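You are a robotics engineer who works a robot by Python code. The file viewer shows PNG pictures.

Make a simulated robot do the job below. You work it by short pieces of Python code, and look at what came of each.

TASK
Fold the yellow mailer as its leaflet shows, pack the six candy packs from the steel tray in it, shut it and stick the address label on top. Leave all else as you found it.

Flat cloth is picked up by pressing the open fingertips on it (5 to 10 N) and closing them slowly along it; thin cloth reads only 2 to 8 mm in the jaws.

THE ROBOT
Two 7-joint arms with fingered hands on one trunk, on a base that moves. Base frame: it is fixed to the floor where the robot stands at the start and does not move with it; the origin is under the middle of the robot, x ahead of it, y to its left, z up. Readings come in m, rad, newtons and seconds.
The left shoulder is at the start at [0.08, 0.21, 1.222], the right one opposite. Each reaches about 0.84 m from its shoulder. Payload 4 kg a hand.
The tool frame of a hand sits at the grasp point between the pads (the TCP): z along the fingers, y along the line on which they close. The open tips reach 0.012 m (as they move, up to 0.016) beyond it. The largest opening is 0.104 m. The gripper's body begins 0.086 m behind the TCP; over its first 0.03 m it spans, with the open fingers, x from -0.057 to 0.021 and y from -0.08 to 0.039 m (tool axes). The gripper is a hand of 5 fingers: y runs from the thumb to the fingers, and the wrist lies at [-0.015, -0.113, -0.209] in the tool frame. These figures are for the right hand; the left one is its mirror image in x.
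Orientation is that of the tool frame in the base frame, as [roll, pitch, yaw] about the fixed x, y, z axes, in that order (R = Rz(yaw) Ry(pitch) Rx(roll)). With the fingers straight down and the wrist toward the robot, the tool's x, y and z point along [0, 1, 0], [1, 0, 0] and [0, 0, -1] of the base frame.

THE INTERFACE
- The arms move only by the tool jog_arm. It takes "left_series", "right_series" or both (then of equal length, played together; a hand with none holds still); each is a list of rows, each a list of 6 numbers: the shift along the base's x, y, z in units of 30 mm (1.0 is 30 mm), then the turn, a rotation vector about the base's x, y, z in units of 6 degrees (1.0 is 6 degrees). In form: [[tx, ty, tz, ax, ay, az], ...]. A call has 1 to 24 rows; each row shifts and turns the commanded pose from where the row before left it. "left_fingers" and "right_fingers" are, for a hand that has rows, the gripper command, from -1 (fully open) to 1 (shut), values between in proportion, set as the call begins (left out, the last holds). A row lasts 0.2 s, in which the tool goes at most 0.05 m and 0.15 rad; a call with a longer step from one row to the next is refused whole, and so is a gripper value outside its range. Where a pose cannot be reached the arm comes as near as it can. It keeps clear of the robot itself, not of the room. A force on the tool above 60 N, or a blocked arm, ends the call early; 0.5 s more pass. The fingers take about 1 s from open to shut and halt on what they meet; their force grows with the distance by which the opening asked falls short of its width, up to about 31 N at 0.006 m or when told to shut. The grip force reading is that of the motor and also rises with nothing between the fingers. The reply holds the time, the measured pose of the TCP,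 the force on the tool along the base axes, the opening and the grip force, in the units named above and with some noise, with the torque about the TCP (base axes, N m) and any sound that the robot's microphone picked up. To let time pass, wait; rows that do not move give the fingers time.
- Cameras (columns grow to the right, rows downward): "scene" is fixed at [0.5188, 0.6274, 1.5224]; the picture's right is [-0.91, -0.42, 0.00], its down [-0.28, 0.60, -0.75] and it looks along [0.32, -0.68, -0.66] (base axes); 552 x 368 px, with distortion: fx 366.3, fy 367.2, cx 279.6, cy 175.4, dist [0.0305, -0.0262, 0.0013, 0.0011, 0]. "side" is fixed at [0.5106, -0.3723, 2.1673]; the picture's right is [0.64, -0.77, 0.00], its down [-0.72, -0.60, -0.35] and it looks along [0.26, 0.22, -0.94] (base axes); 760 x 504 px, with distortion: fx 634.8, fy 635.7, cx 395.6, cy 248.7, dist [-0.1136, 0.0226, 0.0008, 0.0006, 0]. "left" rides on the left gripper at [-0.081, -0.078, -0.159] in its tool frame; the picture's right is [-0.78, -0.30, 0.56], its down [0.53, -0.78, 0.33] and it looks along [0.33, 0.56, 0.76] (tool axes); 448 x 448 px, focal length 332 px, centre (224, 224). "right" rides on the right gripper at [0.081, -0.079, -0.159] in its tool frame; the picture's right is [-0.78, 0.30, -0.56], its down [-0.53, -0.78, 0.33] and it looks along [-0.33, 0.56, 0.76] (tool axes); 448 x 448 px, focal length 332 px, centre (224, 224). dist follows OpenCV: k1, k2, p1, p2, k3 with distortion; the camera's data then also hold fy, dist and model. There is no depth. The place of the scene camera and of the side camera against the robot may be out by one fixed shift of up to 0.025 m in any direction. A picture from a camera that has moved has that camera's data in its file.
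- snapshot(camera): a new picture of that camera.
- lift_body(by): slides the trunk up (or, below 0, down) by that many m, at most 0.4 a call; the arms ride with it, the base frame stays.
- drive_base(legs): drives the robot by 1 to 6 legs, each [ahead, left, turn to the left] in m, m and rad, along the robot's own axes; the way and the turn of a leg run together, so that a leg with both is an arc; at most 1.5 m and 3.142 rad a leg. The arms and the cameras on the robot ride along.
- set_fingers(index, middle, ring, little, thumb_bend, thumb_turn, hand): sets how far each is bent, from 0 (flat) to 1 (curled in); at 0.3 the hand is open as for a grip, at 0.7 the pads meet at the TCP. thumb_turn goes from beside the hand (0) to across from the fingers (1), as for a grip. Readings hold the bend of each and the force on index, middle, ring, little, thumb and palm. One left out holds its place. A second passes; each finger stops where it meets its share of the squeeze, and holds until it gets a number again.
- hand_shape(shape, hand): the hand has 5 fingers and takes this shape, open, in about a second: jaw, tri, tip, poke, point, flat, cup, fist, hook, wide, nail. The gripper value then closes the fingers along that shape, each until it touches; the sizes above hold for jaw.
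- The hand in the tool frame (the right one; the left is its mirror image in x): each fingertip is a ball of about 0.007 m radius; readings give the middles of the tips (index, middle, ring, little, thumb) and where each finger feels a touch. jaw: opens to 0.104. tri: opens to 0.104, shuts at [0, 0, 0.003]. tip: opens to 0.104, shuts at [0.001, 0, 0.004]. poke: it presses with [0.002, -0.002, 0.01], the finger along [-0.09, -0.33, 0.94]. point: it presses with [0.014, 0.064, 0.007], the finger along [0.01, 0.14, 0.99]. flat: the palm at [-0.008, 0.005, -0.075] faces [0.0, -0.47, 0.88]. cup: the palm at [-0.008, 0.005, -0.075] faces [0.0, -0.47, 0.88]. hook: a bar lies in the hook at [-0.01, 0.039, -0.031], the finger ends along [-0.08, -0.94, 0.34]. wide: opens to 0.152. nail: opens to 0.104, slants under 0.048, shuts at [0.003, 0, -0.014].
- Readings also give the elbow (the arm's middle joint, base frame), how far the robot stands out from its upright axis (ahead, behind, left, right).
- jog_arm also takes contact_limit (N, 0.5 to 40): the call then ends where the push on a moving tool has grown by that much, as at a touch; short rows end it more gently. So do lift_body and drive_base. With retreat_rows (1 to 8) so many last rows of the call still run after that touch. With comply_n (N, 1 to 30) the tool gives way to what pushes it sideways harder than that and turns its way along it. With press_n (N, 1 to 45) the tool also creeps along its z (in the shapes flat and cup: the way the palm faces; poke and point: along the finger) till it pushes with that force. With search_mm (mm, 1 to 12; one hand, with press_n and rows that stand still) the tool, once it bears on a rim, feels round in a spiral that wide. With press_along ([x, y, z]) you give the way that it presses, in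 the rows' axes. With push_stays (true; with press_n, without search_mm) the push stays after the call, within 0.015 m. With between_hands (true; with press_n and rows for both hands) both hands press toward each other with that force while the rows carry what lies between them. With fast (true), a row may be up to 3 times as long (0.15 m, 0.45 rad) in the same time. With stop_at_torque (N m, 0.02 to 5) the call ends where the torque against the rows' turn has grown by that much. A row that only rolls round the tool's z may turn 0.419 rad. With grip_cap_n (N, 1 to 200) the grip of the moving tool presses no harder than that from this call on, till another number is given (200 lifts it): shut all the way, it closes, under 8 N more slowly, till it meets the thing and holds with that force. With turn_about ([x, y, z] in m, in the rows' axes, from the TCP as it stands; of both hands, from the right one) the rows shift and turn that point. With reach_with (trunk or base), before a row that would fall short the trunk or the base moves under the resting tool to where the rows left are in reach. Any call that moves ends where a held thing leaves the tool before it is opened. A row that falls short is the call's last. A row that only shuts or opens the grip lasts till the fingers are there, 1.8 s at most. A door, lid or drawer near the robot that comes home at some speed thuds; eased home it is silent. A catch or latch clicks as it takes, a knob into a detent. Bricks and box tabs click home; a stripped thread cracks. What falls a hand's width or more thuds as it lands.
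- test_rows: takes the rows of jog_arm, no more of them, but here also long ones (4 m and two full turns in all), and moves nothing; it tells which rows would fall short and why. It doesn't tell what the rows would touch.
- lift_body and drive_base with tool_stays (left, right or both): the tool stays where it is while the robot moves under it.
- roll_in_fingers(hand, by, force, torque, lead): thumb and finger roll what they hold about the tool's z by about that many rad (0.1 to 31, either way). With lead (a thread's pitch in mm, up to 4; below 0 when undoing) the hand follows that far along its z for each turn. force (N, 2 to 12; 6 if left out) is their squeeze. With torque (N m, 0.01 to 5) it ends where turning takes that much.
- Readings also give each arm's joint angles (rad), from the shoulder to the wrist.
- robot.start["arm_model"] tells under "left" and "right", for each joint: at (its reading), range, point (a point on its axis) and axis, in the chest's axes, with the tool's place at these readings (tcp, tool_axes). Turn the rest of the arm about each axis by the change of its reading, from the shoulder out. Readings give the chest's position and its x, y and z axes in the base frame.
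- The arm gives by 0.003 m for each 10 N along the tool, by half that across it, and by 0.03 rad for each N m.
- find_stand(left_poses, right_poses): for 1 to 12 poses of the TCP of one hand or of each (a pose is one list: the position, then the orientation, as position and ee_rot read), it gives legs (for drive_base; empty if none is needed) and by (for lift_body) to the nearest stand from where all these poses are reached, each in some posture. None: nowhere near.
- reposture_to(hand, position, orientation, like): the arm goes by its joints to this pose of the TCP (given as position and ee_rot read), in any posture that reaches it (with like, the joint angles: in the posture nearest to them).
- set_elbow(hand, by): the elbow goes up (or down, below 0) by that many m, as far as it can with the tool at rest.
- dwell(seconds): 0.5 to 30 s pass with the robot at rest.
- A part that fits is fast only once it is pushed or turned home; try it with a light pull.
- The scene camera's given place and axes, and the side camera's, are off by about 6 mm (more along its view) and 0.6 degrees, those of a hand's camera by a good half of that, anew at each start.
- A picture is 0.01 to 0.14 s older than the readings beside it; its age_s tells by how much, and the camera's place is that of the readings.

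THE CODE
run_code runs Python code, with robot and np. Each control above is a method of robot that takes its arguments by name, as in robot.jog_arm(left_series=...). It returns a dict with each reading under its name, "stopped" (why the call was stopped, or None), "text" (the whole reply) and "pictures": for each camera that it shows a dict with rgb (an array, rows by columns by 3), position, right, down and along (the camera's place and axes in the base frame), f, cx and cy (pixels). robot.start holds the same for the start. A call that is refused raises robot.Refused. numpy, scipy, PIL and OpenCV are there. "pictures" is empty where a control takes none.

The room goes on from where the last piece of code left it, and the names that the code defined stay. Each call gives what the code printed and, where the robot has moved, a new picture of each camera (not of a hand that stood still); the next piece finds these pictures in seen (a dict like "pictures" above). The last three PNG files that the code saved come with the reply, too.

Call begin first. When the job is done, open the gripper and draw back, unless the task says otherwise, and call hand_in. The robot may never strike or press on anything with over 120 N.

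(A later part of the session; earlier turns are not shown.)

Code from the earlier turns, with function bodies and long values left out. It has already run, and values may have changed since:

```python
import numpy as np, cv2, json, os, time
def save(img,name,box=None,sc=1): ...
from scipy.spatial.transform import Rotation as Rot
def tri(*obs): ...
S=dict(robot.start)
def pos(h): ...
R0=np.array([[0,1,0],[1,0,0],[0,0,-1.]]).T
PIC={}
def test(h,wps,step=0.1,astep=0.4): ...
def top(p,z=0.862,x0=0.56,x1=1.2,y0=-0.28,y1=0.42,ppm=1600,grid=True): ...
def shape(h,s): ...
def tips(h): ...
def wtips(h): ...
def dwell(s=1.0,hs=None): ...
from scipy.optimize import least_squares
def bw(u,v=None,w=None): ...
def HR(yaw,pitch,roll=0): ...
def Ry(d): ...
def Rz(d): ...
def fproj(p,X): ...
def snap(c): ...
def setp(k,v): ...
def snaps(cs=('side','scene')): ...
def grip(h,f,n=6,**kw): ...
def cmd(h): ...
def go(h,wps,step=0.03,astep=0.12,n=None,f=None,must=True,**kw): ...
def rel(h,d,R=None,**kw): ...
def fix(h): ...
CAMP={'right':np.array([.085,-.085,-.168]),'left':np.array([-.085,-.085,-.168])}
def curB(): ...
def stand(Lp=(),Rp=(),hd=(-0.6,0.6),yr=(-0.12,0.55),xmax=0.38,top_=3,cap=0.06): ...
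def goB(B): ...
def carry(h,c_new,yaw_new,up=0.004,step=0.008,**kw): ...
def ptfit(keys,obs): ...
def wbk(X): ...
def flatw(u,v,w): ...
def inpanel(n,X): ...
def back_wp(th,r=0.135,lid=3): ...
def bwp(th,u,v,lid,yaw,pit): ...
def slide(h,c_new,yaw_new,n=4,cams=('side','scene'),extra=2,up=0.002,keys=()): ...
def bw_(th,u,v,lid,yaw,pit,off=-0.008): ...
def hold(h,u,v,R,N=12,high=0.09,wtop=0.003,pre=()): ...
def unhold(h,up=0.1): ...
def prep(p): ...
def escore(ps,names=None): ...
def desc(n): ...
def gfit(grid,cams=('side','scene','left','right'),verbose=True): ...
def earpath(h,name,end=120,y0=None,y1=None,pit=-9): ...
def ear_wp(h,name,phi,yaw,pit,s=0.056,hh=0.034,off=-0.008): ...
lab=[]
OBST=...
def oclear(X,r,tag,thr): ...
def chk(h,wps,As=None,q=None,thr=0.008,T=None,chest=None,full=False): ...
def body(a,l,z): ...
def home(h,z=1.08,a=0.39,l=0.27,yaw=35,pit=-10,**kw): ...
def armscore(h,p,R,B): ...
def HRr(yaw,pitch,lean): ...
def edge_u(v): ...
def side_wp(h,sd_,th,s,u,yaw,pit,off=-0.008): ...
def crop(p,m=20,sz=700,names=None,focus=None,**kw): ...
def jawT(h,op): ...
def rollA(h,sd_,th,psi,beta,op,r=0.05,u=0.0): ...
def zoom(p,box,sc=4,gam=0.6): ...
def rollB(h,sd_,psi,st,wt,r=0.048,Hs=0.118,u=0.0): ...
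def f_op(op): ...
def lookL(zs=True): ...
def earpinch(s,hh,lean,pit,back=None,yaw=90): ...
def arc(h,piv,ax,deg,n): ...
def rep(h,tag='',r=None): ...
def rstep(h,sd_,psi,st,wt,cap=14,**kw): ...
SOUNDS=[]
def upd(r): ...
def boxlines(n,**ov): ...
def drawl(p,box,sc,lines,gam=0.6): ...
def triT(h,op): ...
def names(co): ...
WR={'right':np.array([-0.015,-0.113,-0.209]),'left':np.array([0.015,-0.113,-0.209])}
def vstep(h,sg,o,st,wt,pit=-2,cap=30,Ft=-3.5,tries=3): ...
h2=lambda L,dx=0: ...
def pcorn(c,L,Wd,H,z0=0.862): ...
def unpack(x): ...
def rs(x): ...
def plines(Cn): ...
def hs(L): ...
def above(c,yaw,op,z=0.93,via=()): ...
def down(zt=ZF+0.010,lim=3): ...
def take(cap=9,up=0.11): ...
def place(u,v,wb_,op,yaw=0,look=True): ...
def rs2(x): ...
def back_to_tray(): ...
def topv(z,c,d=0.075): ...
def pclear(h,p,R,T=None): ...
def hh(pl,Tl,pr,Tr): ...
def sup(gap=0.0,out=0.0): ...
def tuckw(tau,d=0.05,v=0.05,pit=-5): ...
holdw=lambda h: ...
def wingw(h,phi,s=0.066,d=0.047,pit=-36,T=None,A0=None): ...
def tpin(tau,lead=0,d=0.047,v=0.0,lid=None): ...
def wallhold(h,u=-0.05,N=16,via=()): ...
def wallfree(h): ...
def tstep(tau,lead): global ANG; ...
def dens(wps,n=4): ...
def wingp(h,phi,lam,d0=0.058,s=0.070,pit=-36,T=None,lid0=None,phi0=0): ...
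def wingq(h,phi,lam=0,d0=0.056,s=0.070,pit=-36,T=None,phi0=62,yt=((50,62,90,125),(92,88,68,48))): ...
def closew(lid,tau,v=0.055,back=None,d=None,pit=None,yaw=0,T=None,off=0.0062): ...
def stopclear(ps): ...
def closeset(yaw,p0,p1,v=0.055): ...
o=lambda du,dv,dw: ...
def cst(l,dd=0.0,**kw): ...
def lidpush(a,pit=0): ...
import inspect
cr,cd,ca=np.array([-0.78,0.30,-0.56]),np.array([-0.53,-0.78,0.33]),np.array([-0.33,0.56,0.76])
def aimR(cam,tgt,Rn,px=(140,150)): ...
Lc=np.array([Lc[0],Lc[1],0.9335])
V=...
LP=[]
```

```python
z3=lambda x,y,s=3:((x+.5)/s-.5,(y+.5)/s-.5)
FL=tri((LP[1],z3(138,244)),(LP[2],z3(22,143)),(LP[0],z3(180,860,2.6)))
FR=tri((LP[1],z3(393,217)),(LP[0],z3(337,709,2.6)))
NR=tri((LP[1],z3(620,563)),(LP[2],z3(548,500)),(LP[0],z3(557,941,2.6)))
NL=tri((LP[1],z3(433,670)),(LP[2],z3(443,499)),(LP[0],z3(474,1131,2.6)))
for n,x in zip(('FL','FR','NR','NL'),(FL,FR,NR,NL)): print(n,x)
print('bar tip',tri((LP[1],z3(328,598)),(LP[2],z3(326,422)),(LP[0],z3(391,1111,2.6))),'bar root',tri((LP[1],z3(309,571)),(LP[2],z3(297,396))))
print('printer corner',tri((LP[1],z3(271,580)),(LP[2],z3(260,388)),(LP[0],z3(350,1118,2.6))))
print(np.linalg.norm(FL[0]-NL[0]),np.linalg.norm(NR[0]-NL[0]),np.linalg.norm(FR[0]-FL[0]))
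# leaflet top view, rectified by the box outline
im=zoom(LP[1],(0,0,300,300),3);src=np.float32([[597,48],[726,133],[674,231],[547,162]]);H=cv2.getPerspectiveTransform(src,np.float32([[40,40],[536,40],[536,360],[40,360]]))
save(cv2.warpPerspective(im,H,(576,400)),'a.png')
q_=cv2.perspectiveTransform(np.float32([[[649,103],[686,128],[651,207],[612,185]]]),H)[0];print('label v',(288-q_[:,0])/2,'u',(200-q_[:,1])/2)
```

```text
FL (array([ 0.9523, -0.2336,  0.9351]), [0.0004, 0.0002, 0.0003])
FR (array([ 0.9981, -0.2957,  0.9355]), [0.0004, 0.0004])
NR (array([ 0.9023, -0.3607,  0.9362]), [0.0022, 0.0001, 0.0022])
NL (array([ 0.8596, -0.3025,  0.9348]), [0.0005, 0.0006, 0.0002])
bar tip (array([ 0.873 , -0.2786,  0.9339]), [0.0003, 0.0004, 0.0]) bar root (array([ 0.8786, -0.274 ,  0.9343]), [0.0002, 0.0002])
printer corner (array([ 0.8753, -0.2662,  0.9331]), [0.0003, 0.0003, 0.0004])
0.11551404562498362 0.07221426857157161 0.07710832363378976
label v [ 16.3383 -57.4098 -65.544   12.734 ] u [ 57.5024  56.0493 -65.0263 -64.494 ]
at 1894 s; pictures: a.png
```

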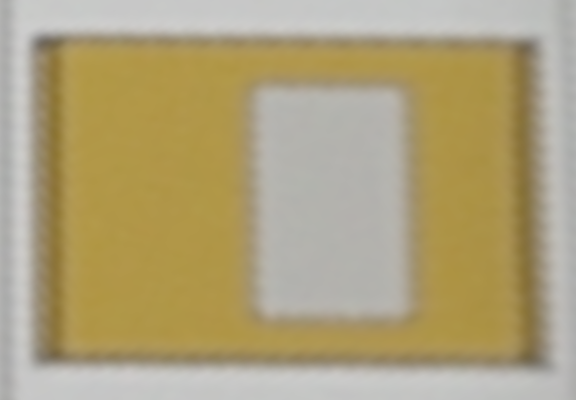

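```python
psi=36.6;a_=np.array([np.cos(np.radians(psi)),np.sin(np.radians(psi)),0]);b_=np.array([-a_[1],a_[0],0])
NE=np.array([0.8820,-0.3326,0.935])
Rg=Rz(psi-90)@R0;G=NE+0.011*a_+[0,0,0.003]
Pl=(bw(-0.0575+0.011,-0.022,0.0755+0.012),HR(-90,0))
wp=[(np.array([0.78,-0.32,1.03]),Rz(-40)@Ry(-30)@R0),(G+[0,0,0.06],Rg),(G,Rg)]
chk('right',dens([cmd('right')]+wp,2),thr=0.02,full=True);test('right',wp+[(G+[0,0,0.08],Rg),(Pl[0]+[0,0,0.06],Pl[1]),Pl]);
stand([],[(G,Rg),Pl],hd=(-0.6,0.3),yr=(-0.05,0.5),xmax=0.30)
stand([],[Pl],hd=(-0.6,0.3),yr=(-0.05,0.5),xmax=0.30)
```

```text
0 [ 0.786 -0.327  0.971]  [ 0.3 -0.1 -0.1  1.7 -0.9 -0.6  1. ] {}
1 [ 0.78 -0.32  1.03]  [ 0.2  0.  -0.1  1.9 -0.7 -0.9  0.7] {}
2 [ 0.835 -0.323  1.014]  [ 0.2  0.4 -0.1  1.6 -0.5 -1.3  0.7] {}
3 [ 0.891 -0.326  0.998]  [ 0.2  0.7 -0.1  1.1 -0.4 -1.4  0.8] {}
4 [ 0.891 -0.326  0.968]  [ 0.2  0.7 -0.1  1.1 -0.4 -1.3  0.8] {}
5 [ 0.891 -0.326  0.938]  [ 0.2  0.7 -0.1  1.  -0.4 -1.2  0.9] {'printer': 'index3:13', 'label': 'index3:-7'}
every row is in reach
right fingertips at the last pose, as now bent (base frame): [[0.724, 0.07, 0.943], [0.707, 0.069, 0.943], [0.691, 0.067, 0.947], [0.675, 0.064, 0.959], [0.714, 0.134, 0.944]]
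[0.3  0.11 0.15 1.46] m=0.051 ['0.06/-45', '0.05/105']
[0.27 0.11 0.3  1.46] m=0.051 ['0.05/-45', '0.05/105']
[0.3  0.11 0.3  1.46] m=0.051 ['0.07/-45', '0.05/105']
[0.27 0.03 0.01 1.34] m=0.027 ['0.07/-45', '0.03/120']
[0.15 0.15 0.3  1.41] m=0.061 ['0.06/-45']
[0.15 0.23 0.15 1.41] m=0.063 ['0.06/-30']
[0.12 0.19 0.3  1.36] m=0.066 ['0.07/-45']
[0.27 0.03 0.01 1.34] m=0.027 ['0.03/120']
at 1894 s; pictures: scene, side
```

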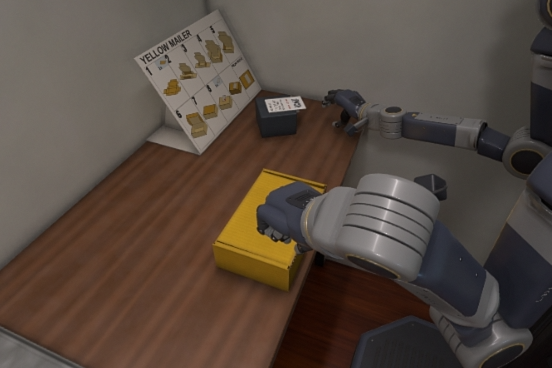

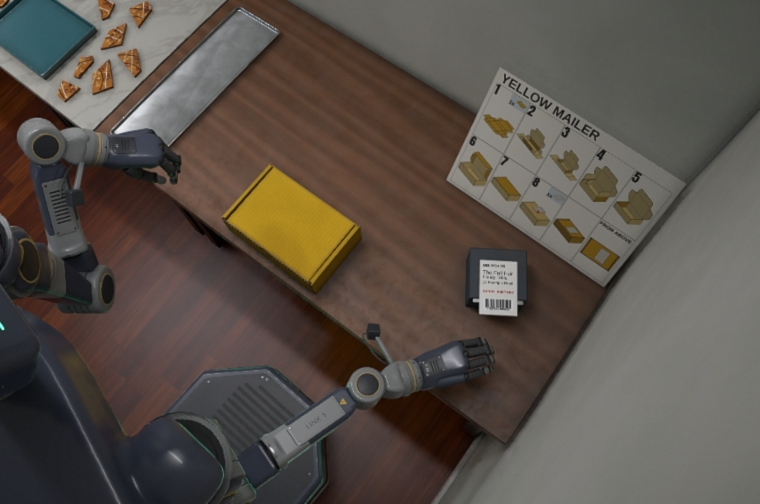

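```python
home('left',z=1.1,a=0.33,l=0.45,yaw=0)
go('right',wp[:1],quiet=True);shape('right','tip');grip('right',f_op(0.078),n=6,quiet=True);dwell(0.5);T78=tips('right');print(T78,S['right_gripper_width'])
grip('right',f_op(0.096),n=5,quiet=True);dwell(0.5);Tt=tips('right');print(Tt,S['right_gripper_width'])
go('right',[(G+[0,0,0.06],Rg),(G+[0,0,0.03],Rg)],quiet=True);dwell(0.6);fix('right');dwell(0.5)
p=snap('right');LP.append(p)
Lq=np.array([NE+0.038*b_,NE+0.038*b_+0.115*a_,NE-0.038*b_+0.115*a_,NE-0.038*b_])
def labview(p,Lq,sc=2.4,extra=()):
    im=zoom(p,(0,0,448,448),sc,gam=0.8).copy();uv=(fproj(p,Lq)+.5)*sc-.5
    cv2.polylines(im,[np.round(uv*8).astype(np.int32)],True,(255,0,0),1,cv2.LINE_AA,3)
    for X in list(wtips('right')[[0,4]])+list(extra):
        c=(fproj(p,np.array([X]))[0]+.5)*sc-.5;rr=0.007*332/((X-p['position'])@p['along'])*sc;cv2.circle(im,(int(c[0]),int(c[1])),int(rr),(0,255,0),1,cv2.LINE_AA)
    return im
save(labview(p,Lq),'a.png');print(S['right_elbow'],S['stands out'])
```

```text
[[-0.0006  0.0462  0.003 ]
 [-0.0092 -0.0044 -0.0477]
 [-0.0253 -0.0074 -0.0554]
 [-0.0356 -0.0088 -0.0617]
 [-0.0008 -0.0469  0.0032]] 0.0775
[[-0.0003  0.0552  0.003 ]
 [-0.0092 -0.0044 -0.0477]
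 [-0.0253 -0.0074 -0.0554]
 [-0.0356 -0.0088 -0.0617]
 [-0.0004 -0.0556  0.003 ]] 0.0937
[0.5195, -0.2113, 1.0935] [0.66, 0.27, 0.515, 0.418]
at 1909 s; pictures: scene, right, left, side, a.png
```

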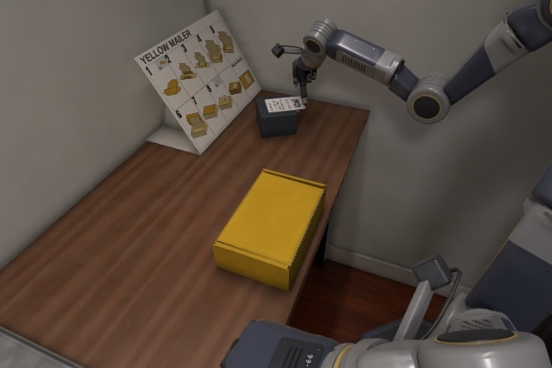

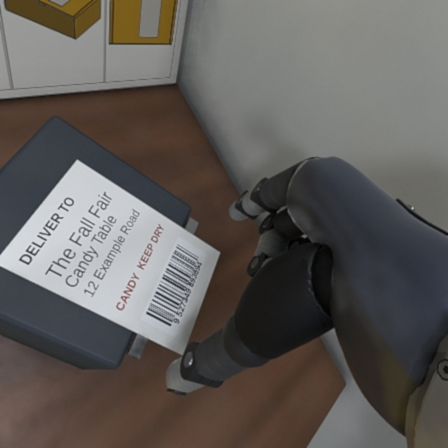

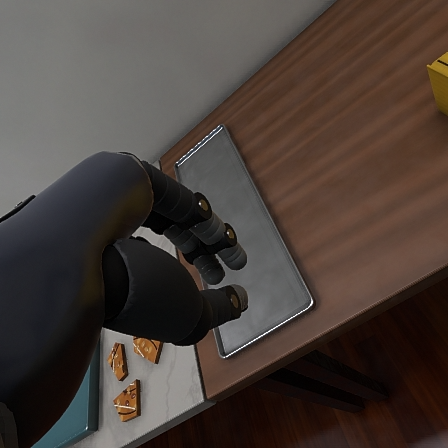

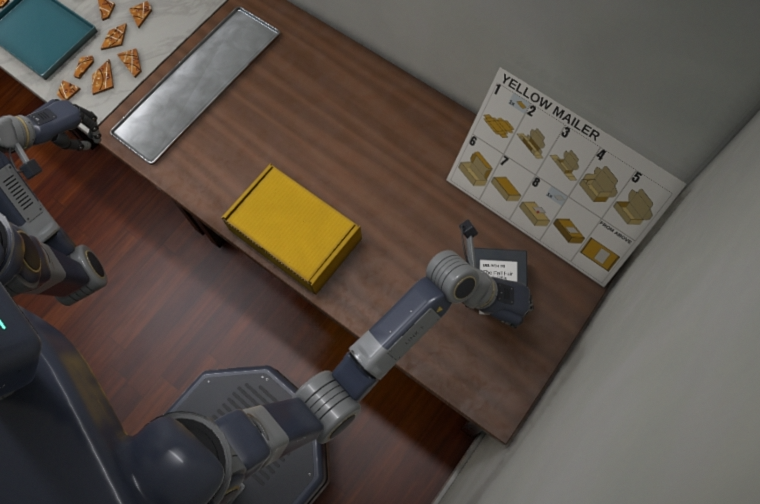

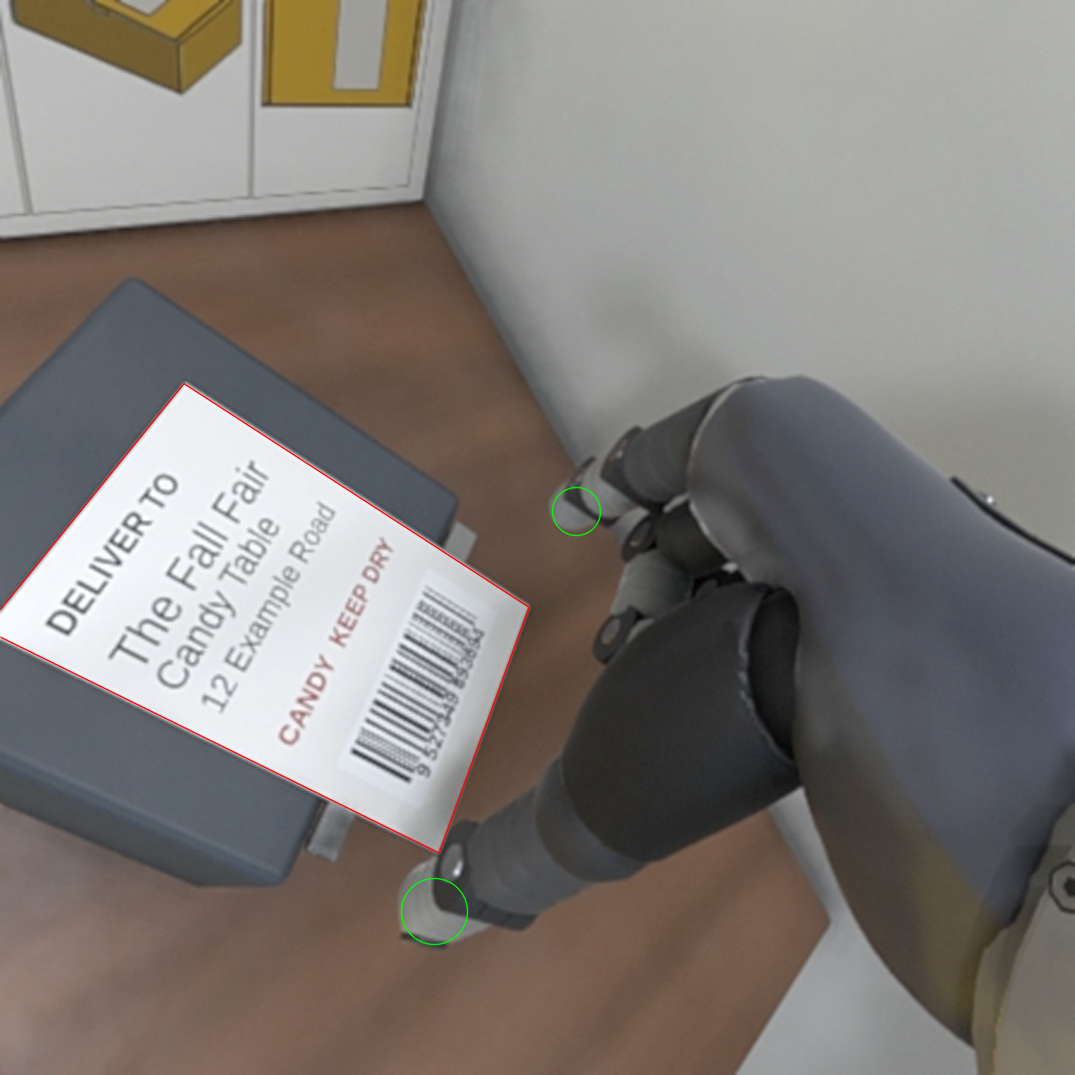

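```python
G=NE+0.012*a_+[0,0,0.0015]
r=go('right',(G,Rg),step=0.004,contact_limit=2,quiet=True);print(r['bad']);fix('right')
grip('right',f_op(0.084),n=4,quiet=True,grip_cap_n=4);dwell(0.5);fix('right')
loc=lambda X:np.round([(X-NE)@a_,(X-NE)@b_,X[2]-NE[2]],4)
print([loc(x) for x in wtips('right')[[0,4]]],S['right_finger forces'])
p=snap('right');im1=labview(p,Lq,2)
r=grip('right',f_op(0.066),n=12,quiet=True,grip_cap_n=4);rep('right','grip',r)
print([loc(x) for x in wtips('right')[[0,4]]],S['right_touch'],S['right_grasp_force'])
p=snap('right');save(hs([im1,labview(p,Lq,2)]),'a.png')
```

```text
False
[array([ 0.0114, -0.0474, -0.0037]), array([ 0.0105,  0.0513, -0.0036])] [0.0, 0.0, 0.0, 0.1, 0.0, 0.0]
grip op 0.069 F [ 0.2 -0.3  0. ] Fo [ 0.   0.1 -0. ] [3.4, 0.0, 0.0, 0.0, 3.5, 0.0] mid [-0.4579  0.1303] th [-0.4204  0.0713]
[array([ 0.0106, -0.0398, -0.0041]), array([ 0.0109,  0.0449, -0.0037])] [[0.0003, 0.037, -0.002], None, None, None, [0.0002, -0.0382, -0.001]] 3.8
at 1920 s; pictures: scene, right, side, a.png
```

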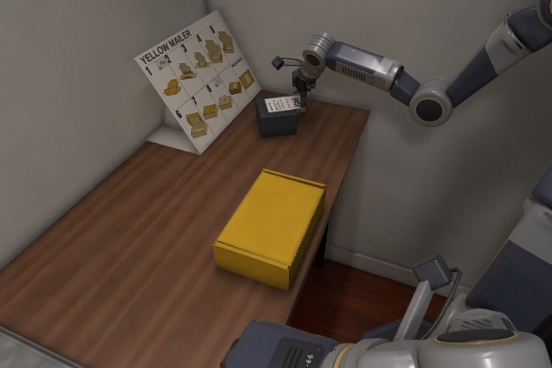

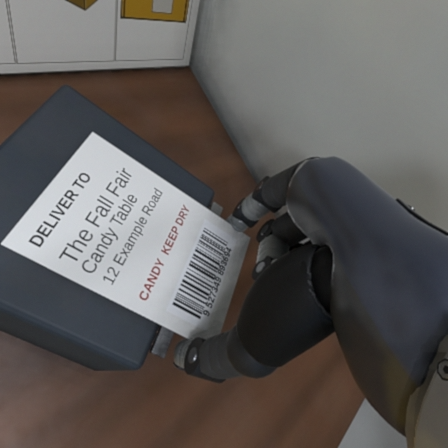

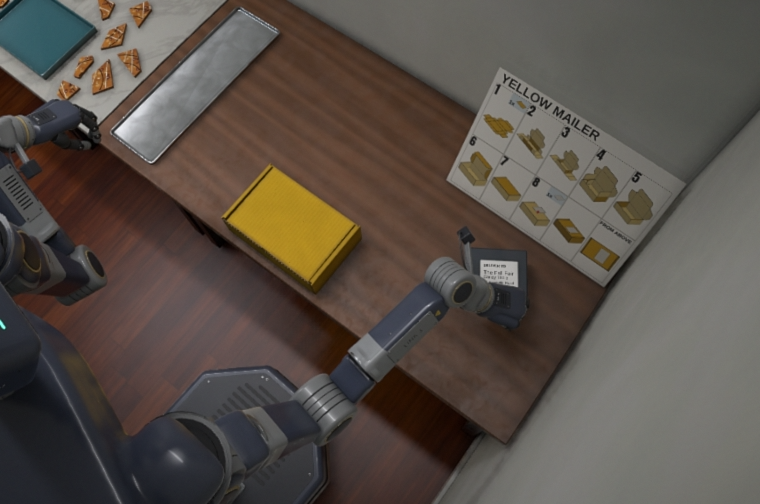

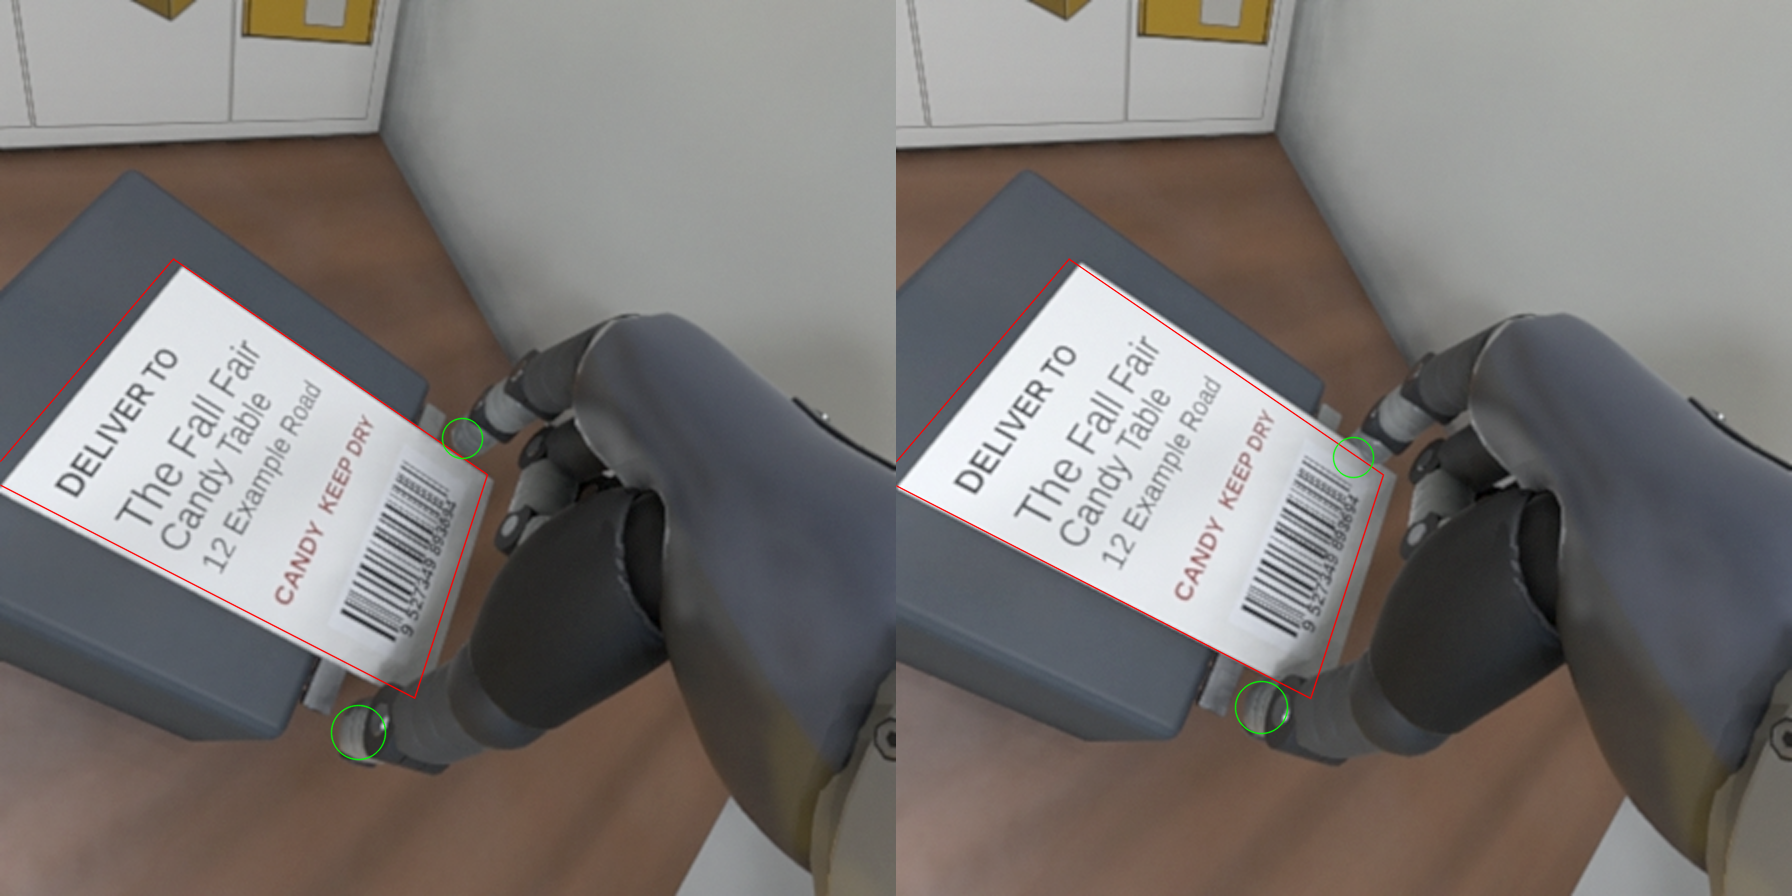

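```python
grip('right',f_op(0.082),n=5,quiet=True,grip_cap_n=4);dwell(0.5)
rel('right',(0,0,0.004),step=0.002,quiet=True);dwell(0.5)
r=grip('right',f_op(0.066),n=12,quiet=True,grip_cap_n=5);rep('right','grip',r)
for _ in range(3):
    dwell(0.5);print(tips('right')[[0,4]].tolist(),S['right_touch'][0],S['right_touch'][4],S['right_grasp_force'],S['right_gripper_width'])
p=snap('right');im1=labview(p,Lq,2);save(im1,'a.png')
```

```text
grip op 0.066 F [ 0.1  0.2 -0.2] Fo [ 0.2  0.1 -0.1] [0.2, 0.1, 0.1, 0.1, 0.0, 0.0] mid [-0.4591  0.1276] th [-0.424  0.078]
Traceback (most recent call last):
  File "code217", line 5, in <module>
    dwell(0.5);print(tips('right')[[0,4]].tolist(),S['right_touch'][0],S['right_touch'][4],S['right_grasp_force'],S['right_gripper_width'])
                                                   ~^^^^^^^^^^^^^^^
KeyError: 'right_touch'
at 1928 s; pictures: scene, right, side
```

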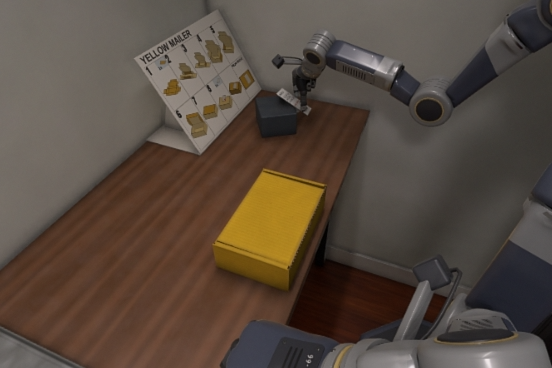

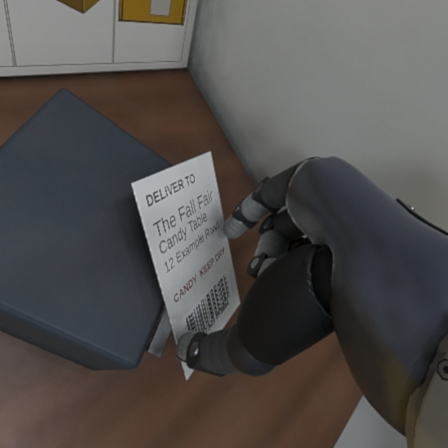

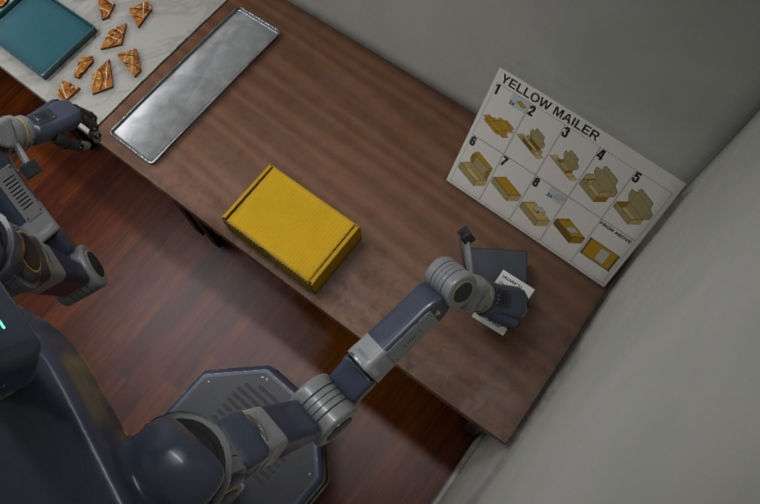

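```python
snaps(('right','scene','side'))
save(hs([zoom(PIC['right'],(110,130,290,400),4,gam=0.8),zoom(PIC['scene'],(250,60,340,150),12),zoom(PIC['side'],(455,240,555,350),9.8)]),'a.png')
print(S['text']);print([loc(x) for x in wtips('right')[[0,1,4]]])
```

```text
t: 1927.9
left_position: [0.5959, 0.4849, 1.1007]
left_ee_rot: [2.965, -0.002, 1.58]
left_ft_force: [0.4, -0.4, 0.3]
left_mean force: [0.38, -0.07, -0.1]
left_moment: [-0.02, 0.0, -0.01]
left_gripper_width: 0.0044
left_grasp_force: 0.0
left_shape: tri
left_bend: [0.67, 0.68, 0.95, 0.96, 0.68, 1.0]
left_finger forces: [0.0, 0.1, 0.0, 0.1, 0.0, 0.0]
left_fingertips: [[-0.0089, 0.0101, 0.0045], [0.0088, 0.0103, 0.0045], [0.0254, -0.0073, -0.055], [0.0357, -0.0072, -0.0616], [0.0004, -0.0103, 0.003]]
left_joint angles: [1.1, 0.353, 0.126, 2.051, 0.78, -1.927, -0.761]
left_elbow: [0.39, 0.3178, 1.0521]
right_position: [0.8899, -0.3255, 0.9407]
right_ee_rot: [3.136, -0.003, 0.639]
right_ft_force: [-0.3, 0.4, -0.8]
right_mean force: [-0.53, 0.07, 0.06]
right_moment: [0.01, 0.03, 0.01]
right_gripper_width: 0.0661
right_grasp_force: 0.0
right_shape: tip
right_bend: [0.44, 0.93, 0.95, 0.96, 0.45, 1.0]
right_finger forces: [0.1, 0.1, 0.0, 0.0, 0.0, 0.0]
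right_fingertips: [[0.0003, 0.04, 0.0046], [-0.0095, -0.004, -0.047], [-0.0252, -0.0074, -0.055], [-0.037, -0.0078, -0.0626], [-0.0003, -0.04, 0.0025]]
right_joint angles: [0.201, 0.648, -0.091, 1.061, -0.426, -1.26, 0.864]
right_elbow: [0.5137, -0.2104, 1.0859]
trunk travel left (down, up): [-0.716, 0.124]
robot x, y, heading: [0.271, 0.033, 0.008]
stands out: [0.659, 0.27, 0.515, 0.417]
chest position: [0.2746, 0.0325, 1.3403]
chest axes: [[1.0, 0.0076, -0.0022], [-0.0076, 1.0, -0.0004], [0.0022, 0.0004, 1.0]]
[array([ 0.0109, -0.039 ,  0.0013]), array([0.0009, 0.0053, 0.0526]), array([0.0103, 0.041 , 0.003 ])]
at 1928 s; pictures: none, as the robot has not moved
```

```python
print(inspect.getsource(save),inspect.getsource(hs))
A1=zoom(PIC['right'],(110,130,290,400),4,gam=0.8);A2=zoom(PIC['scene'],(250,60,340,150),10);A3=zoom(PIC['side'],(455,240,555,350),8)
save(A1,'l1.png');save(A2,'l2.png');save(A3,'l3.png')
```

```text
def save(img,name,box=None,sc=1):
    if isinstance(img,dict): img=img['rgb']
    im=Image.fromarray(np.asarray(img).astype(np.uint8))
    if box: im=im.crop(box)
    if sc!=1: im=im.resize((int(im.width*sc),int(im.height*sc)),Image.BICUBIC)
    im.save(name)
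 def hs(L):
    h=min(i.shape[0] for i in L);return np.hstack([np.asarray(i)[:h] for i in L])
at 1928 s; pictures: l1.png, l2.png, l3.png
```

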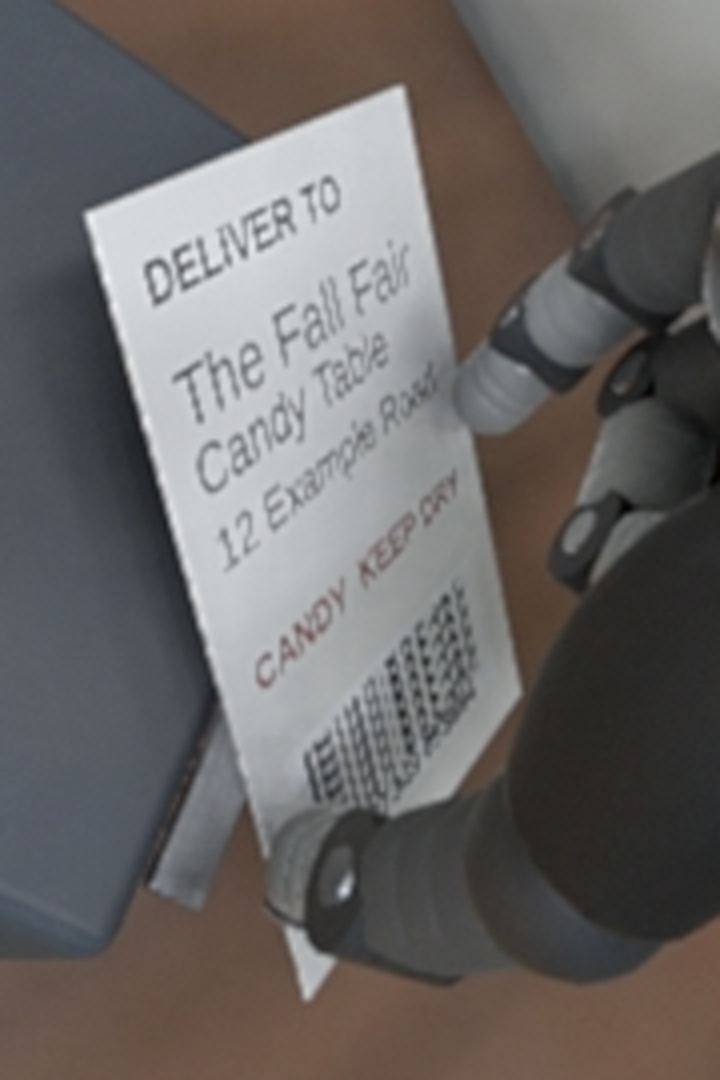

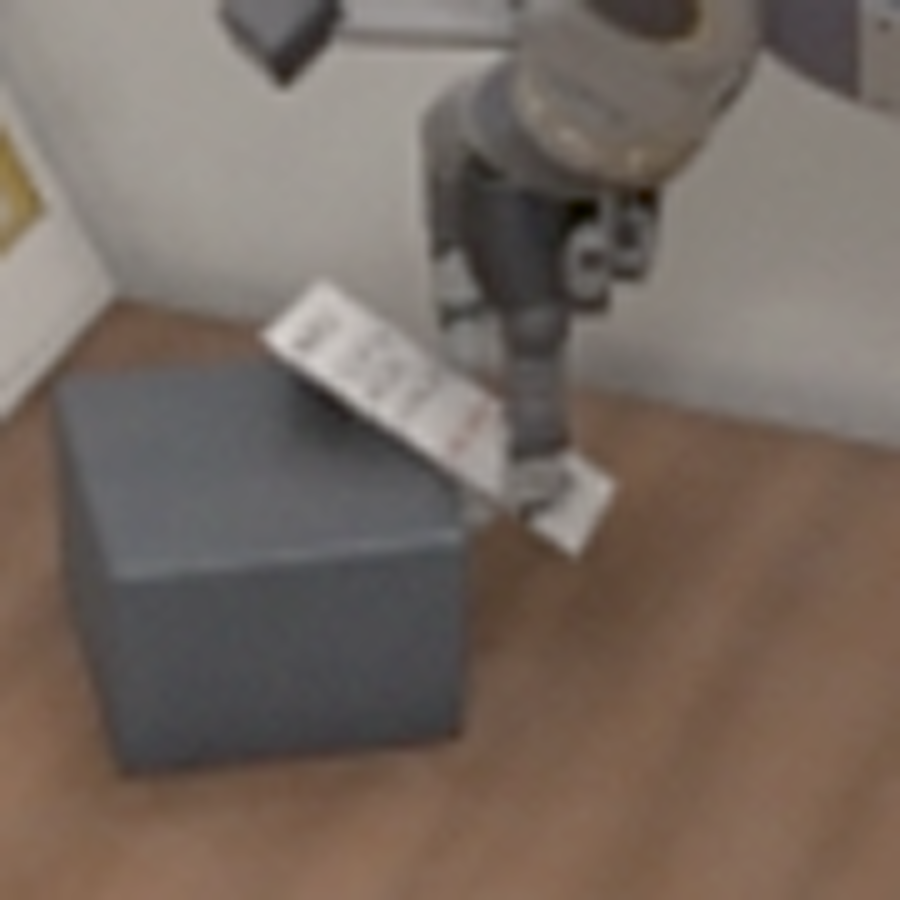

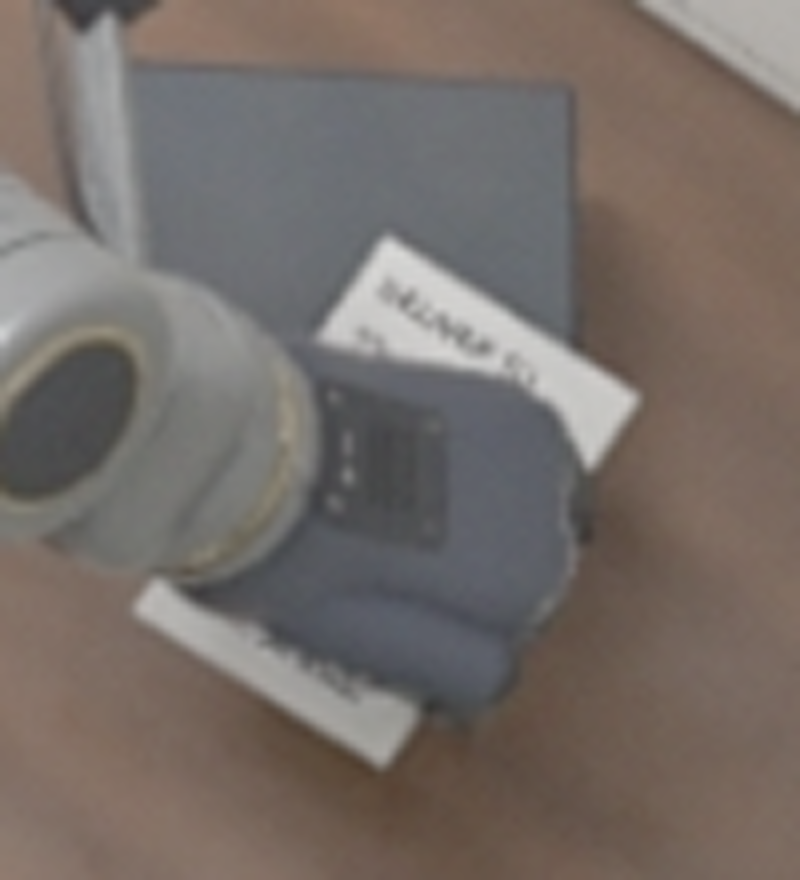

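```python
zz=lambda P,s,o:(np.array(P,float)+.5)/s-.5+o
LB=np.array([[0.0575,0.038,0],[0.0575,-0.038,0],[-0.0575,-0.038,0],[-0.0575,0.038,0]])  # FL FR NR NL
def labfit(obs,c0,R_0):
    def rs(x):
        X=c0+x[:3]+LB@(Rot.from_rotvec(x[3:]).as_matrix()@R_0).T;out=[]
        for p,uv,w in obs:
            ok=~np.isnan(uv[:,0]);z=(X-p['position'])@p['along'];out.append((((fproj(p,X)-uv)*z[:,None]/p['f']*1000)[ok]*w).ravel())
        return np.concatenate(out)
    s=least_squares(rs,np.zeros(6));print('res mm',np.round(s.fun,1))
    return c0+s.x[:3],Rot.from_rotvec(s.x[3:]).as_matrix()@R_0
obs=[(PIC['right'],zz([(84,212),(404,84),(522,697),(305,1001)],4,(110,130)),1),(PIC['side'],zz([(387,231),(643,399),(383,772),(132,607)],8,(455,240)),0.2),(PIC['scene'],zz([(258,336),(322,279),(618,484),(578,557)],10,(250,60)),0.2)]
Lc,LR=labfit(obs,NE+0.04*a_,Rz(10)@Ry(-30))
Mloc=np.array([a_,b_,[0,0,1]])
print('centre',loc(Lc),'axes in (a,b,z)\n',np.round(Mloc@LR,3));print('corners',[loc(x) for x in Lc+LB@LR.T])
for n,x in zip(('index','thumb'),wtips('right')[[0,4]]): print(n,np.round(LR.T@(x-Lc),4))
for b in (-0.06,-0.049,-0.03,-0.01,0.01,0.03,0.049):
    print(b,'bar',np.round(LR.T@(NE+0.025*a_+b*b_+[0,0,-0.001]-Lc),4),'printer edge',np.round(LR.T@(NE+0.033*a_+b*b_+[0,0,-0.001]-Lc),4))
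print([loc(np.array([*c,0.934])) for c in OBST['printer'][0]])
```

```text
res mm [-0.3 -0.2 -0.2 -0.3 -0.2 -0.1 -0.3  0.3  0.4  0.8  0.2  0.5  0.2  0.4  0.2  0.8  0.9 -0.5  0.6 -0.5  0.6 -0.3  0.5 -0.5]
centre [ 0.0238 -0.008   0.001 ] axes in (a,b,z)
 [[ 0.742  0.419 -0.523]
 [-0.487  0.873  0.009]
 [ 0.461  0.248  0.852]]
corners [array([ 0.0824, -0.0028,  0.0369]), array([ 0.0505, -0.0692,  0.018 ]), array([-0.0348, -0.0132, -0.0349]), array([-0.0029,  0.0532, -0.0161])]
index [ 0.0057 -0.0324  0.0068]
thumb [-0.033   0.0376  0.0092]
-0.06 bar [ 0.0253 -0.0454 -0.0028] printer edge [ 0.0313 -0.042  -0.007 ]
-0.049 bar [ 0.02   -0.0358 -0.0027] printer edge [ 0.0259 -0.0324 -0.0069]
-0.03 bar [ 0.0107 -0.0192 -0.0025] printer edge [ 0.0167 -0.0158 -0.0067]
-0.01 bar [ 0.001  -0.0017 -0.0023] printer edge [ 0.0069  0.0016 -0.0065]
0.01 bar [-0.0088  0.0157 -0.0022] printer edge [-0.0028  0.0191 -0.0064]
0.03 bar [-0.0185  0.0332 -0.002 ] printer edge [-0.0126  0.0366 -0.0062]
0.049 bar [-0.0278  0.0498 -0.0018] printer edge [-0.0218  0.0532 -0.006 ]
[array([ 0.1409,  0.0605, -0.001 ]), array([ 0.1426, -0.0578, -0.001 ]), array([ 0.0364, -0.0574, -0.001 ]), array([ 0.0353,  0.0592, -0.001 ])]
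at 1928 s; pictures: none, as the robot has not moved
```

```python
print(cmd('right')[0]-pos('right'))
ims=[]
for i in range(2):
    rel('right',0.0005*a_+[0,0,0.002],step=0.0004,quiet=True);dwell(0.6)
    p=snap('right');ims.append(zoom(p,(20,100,300,420),3,gam=0.8));print([loc(x) for x in wtips('right')[[0,4]]])
save(hs(ims),'l1.png')
```

```text
[ 0.0017  0.0001 -0.0002]
[array([ 0.0132, -0.0391,  0.0036]), array([0.0126, 0.0409, 0.0053])]
[array([ 0.013 , -0.0397,  0.0041]), array([0.0124, 0.0403, 0.0058])]
at 1932 s; pictures: scene, right, side, l1.png
```

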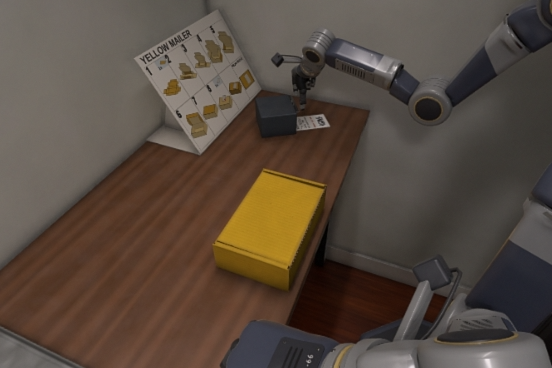

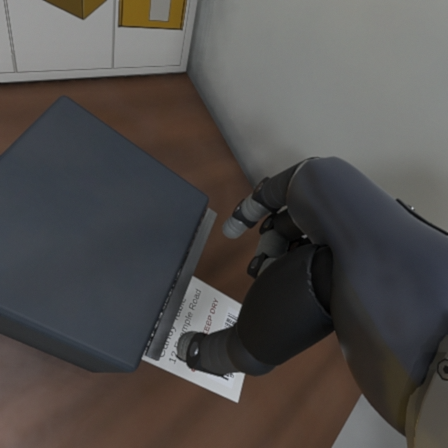

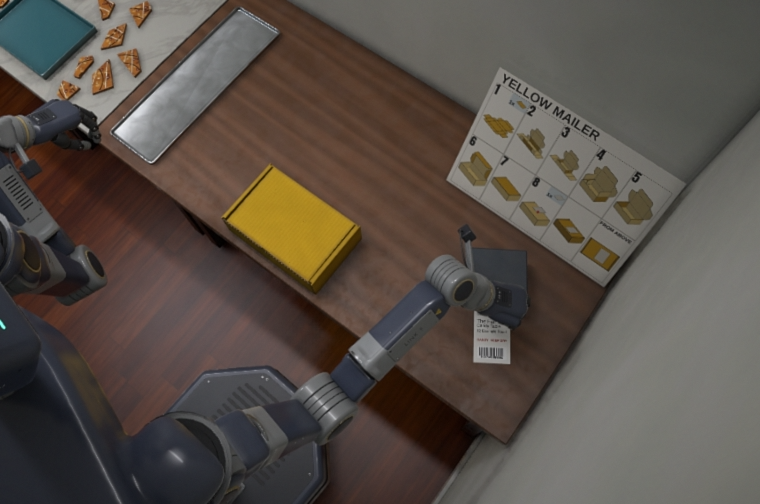

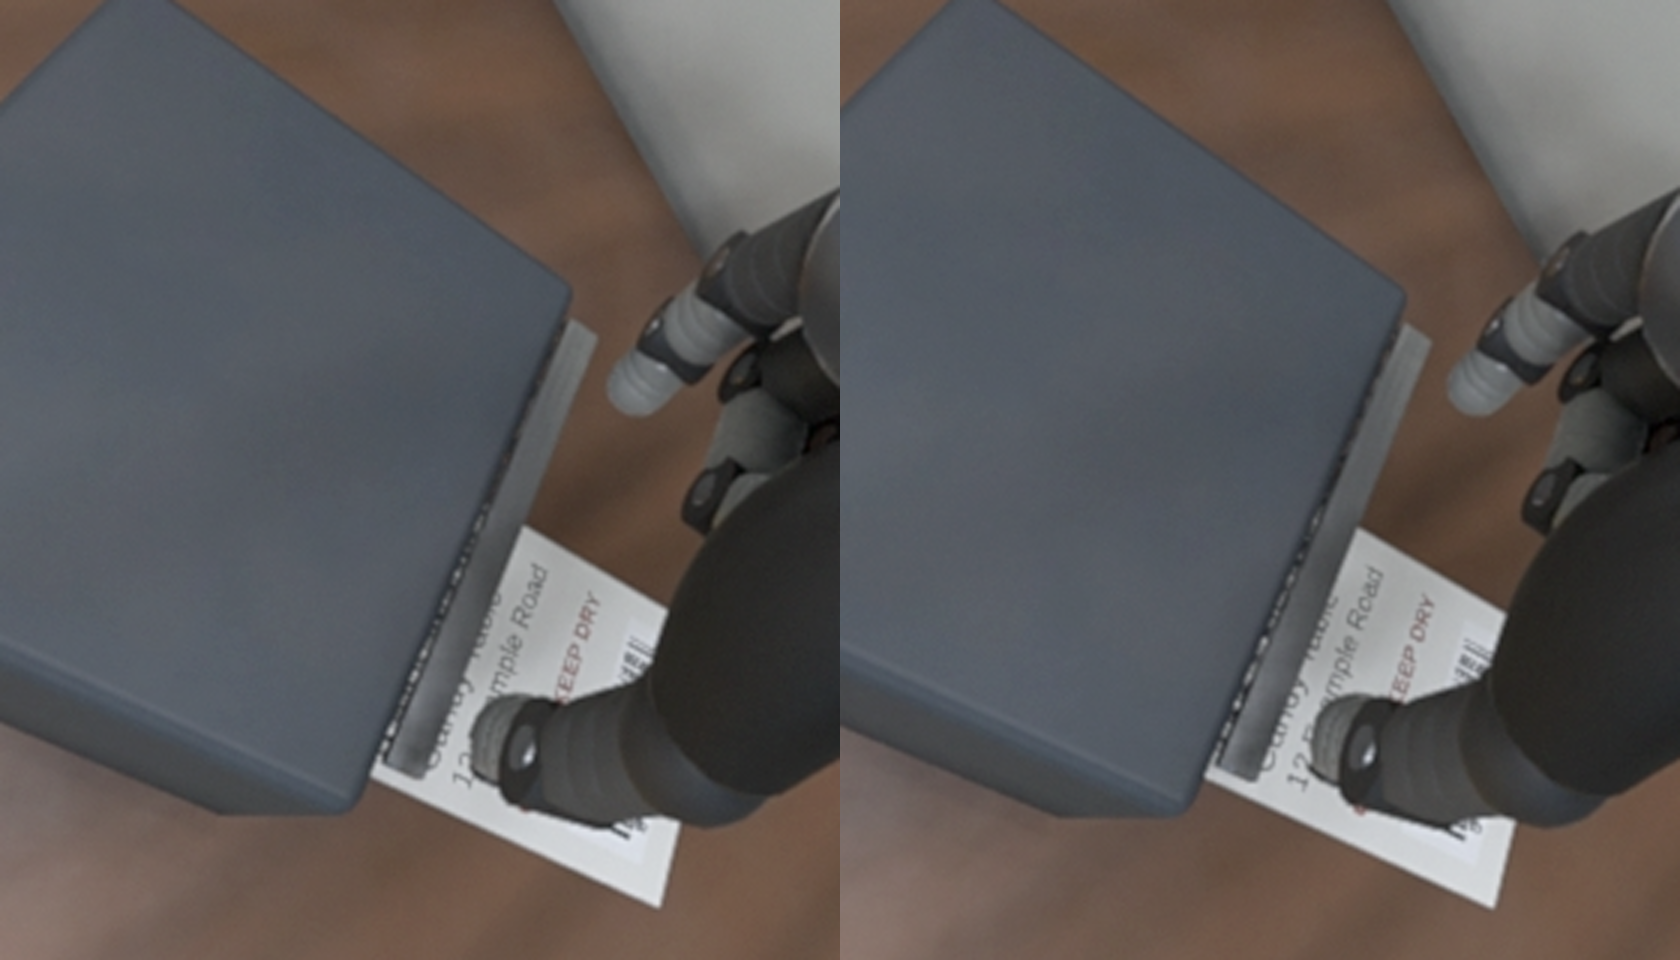

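```python
print(SOUNDS[-3:])
rel('right',(0,0,0.05),step=0.01,quiet=True)
Lg=NE-0.03*a_;Lg[2]=0.861
V=[aimR((0.74,-0.21,1.08),Lg,Rz(-25)@Ry(-25)@R0,px=(130,190)),aimR((0.68,-0.17,0.975),Lg,Rz(-30)@Ry(-55)@R0,px=(120,230))]
OBST.pop('label',None)
chk('right',dens([cmd('right')]+V,3),thr=0.03)
go('right',V[0],quiet=True);dwell(0.8);LQ=[snap('right')];snaps(('side','scene'))
save(hs([zoom(LQ[0],(0,40,300,340),3,gam=0.8),zoom(PIC['side'],(445,260,545,380),7.5)]),'l2.png')
```

```text
[(1141.0, 'heard: click, click'), (1142.7, 'heard: click, click')]
0 [ 0.849 -0.335  0.975]  q4 1.3 q6 -1.3 {}
1 [ 0.806 -0.346  0.955]  q4 1.5 q6 -1.3 {}
2 [ 0.763 -0.356  0.936]  q4 1.6 q6 -1.1 {}
3 [ 0.762 -0.353  0.925]  q4 1.7 q6 -0.8 {}
4 [ 0.761 -0.35   0.914]  q4 1.6 q6 -0.6 {'table': 'thumb3:25'}
5 [ 0.76  -0.346  0.903]  q4 1.5 q6 -0.5 {'table': 'thumb3:8'}
at 1936 s; pictures: scene, right, side, l2.png
```

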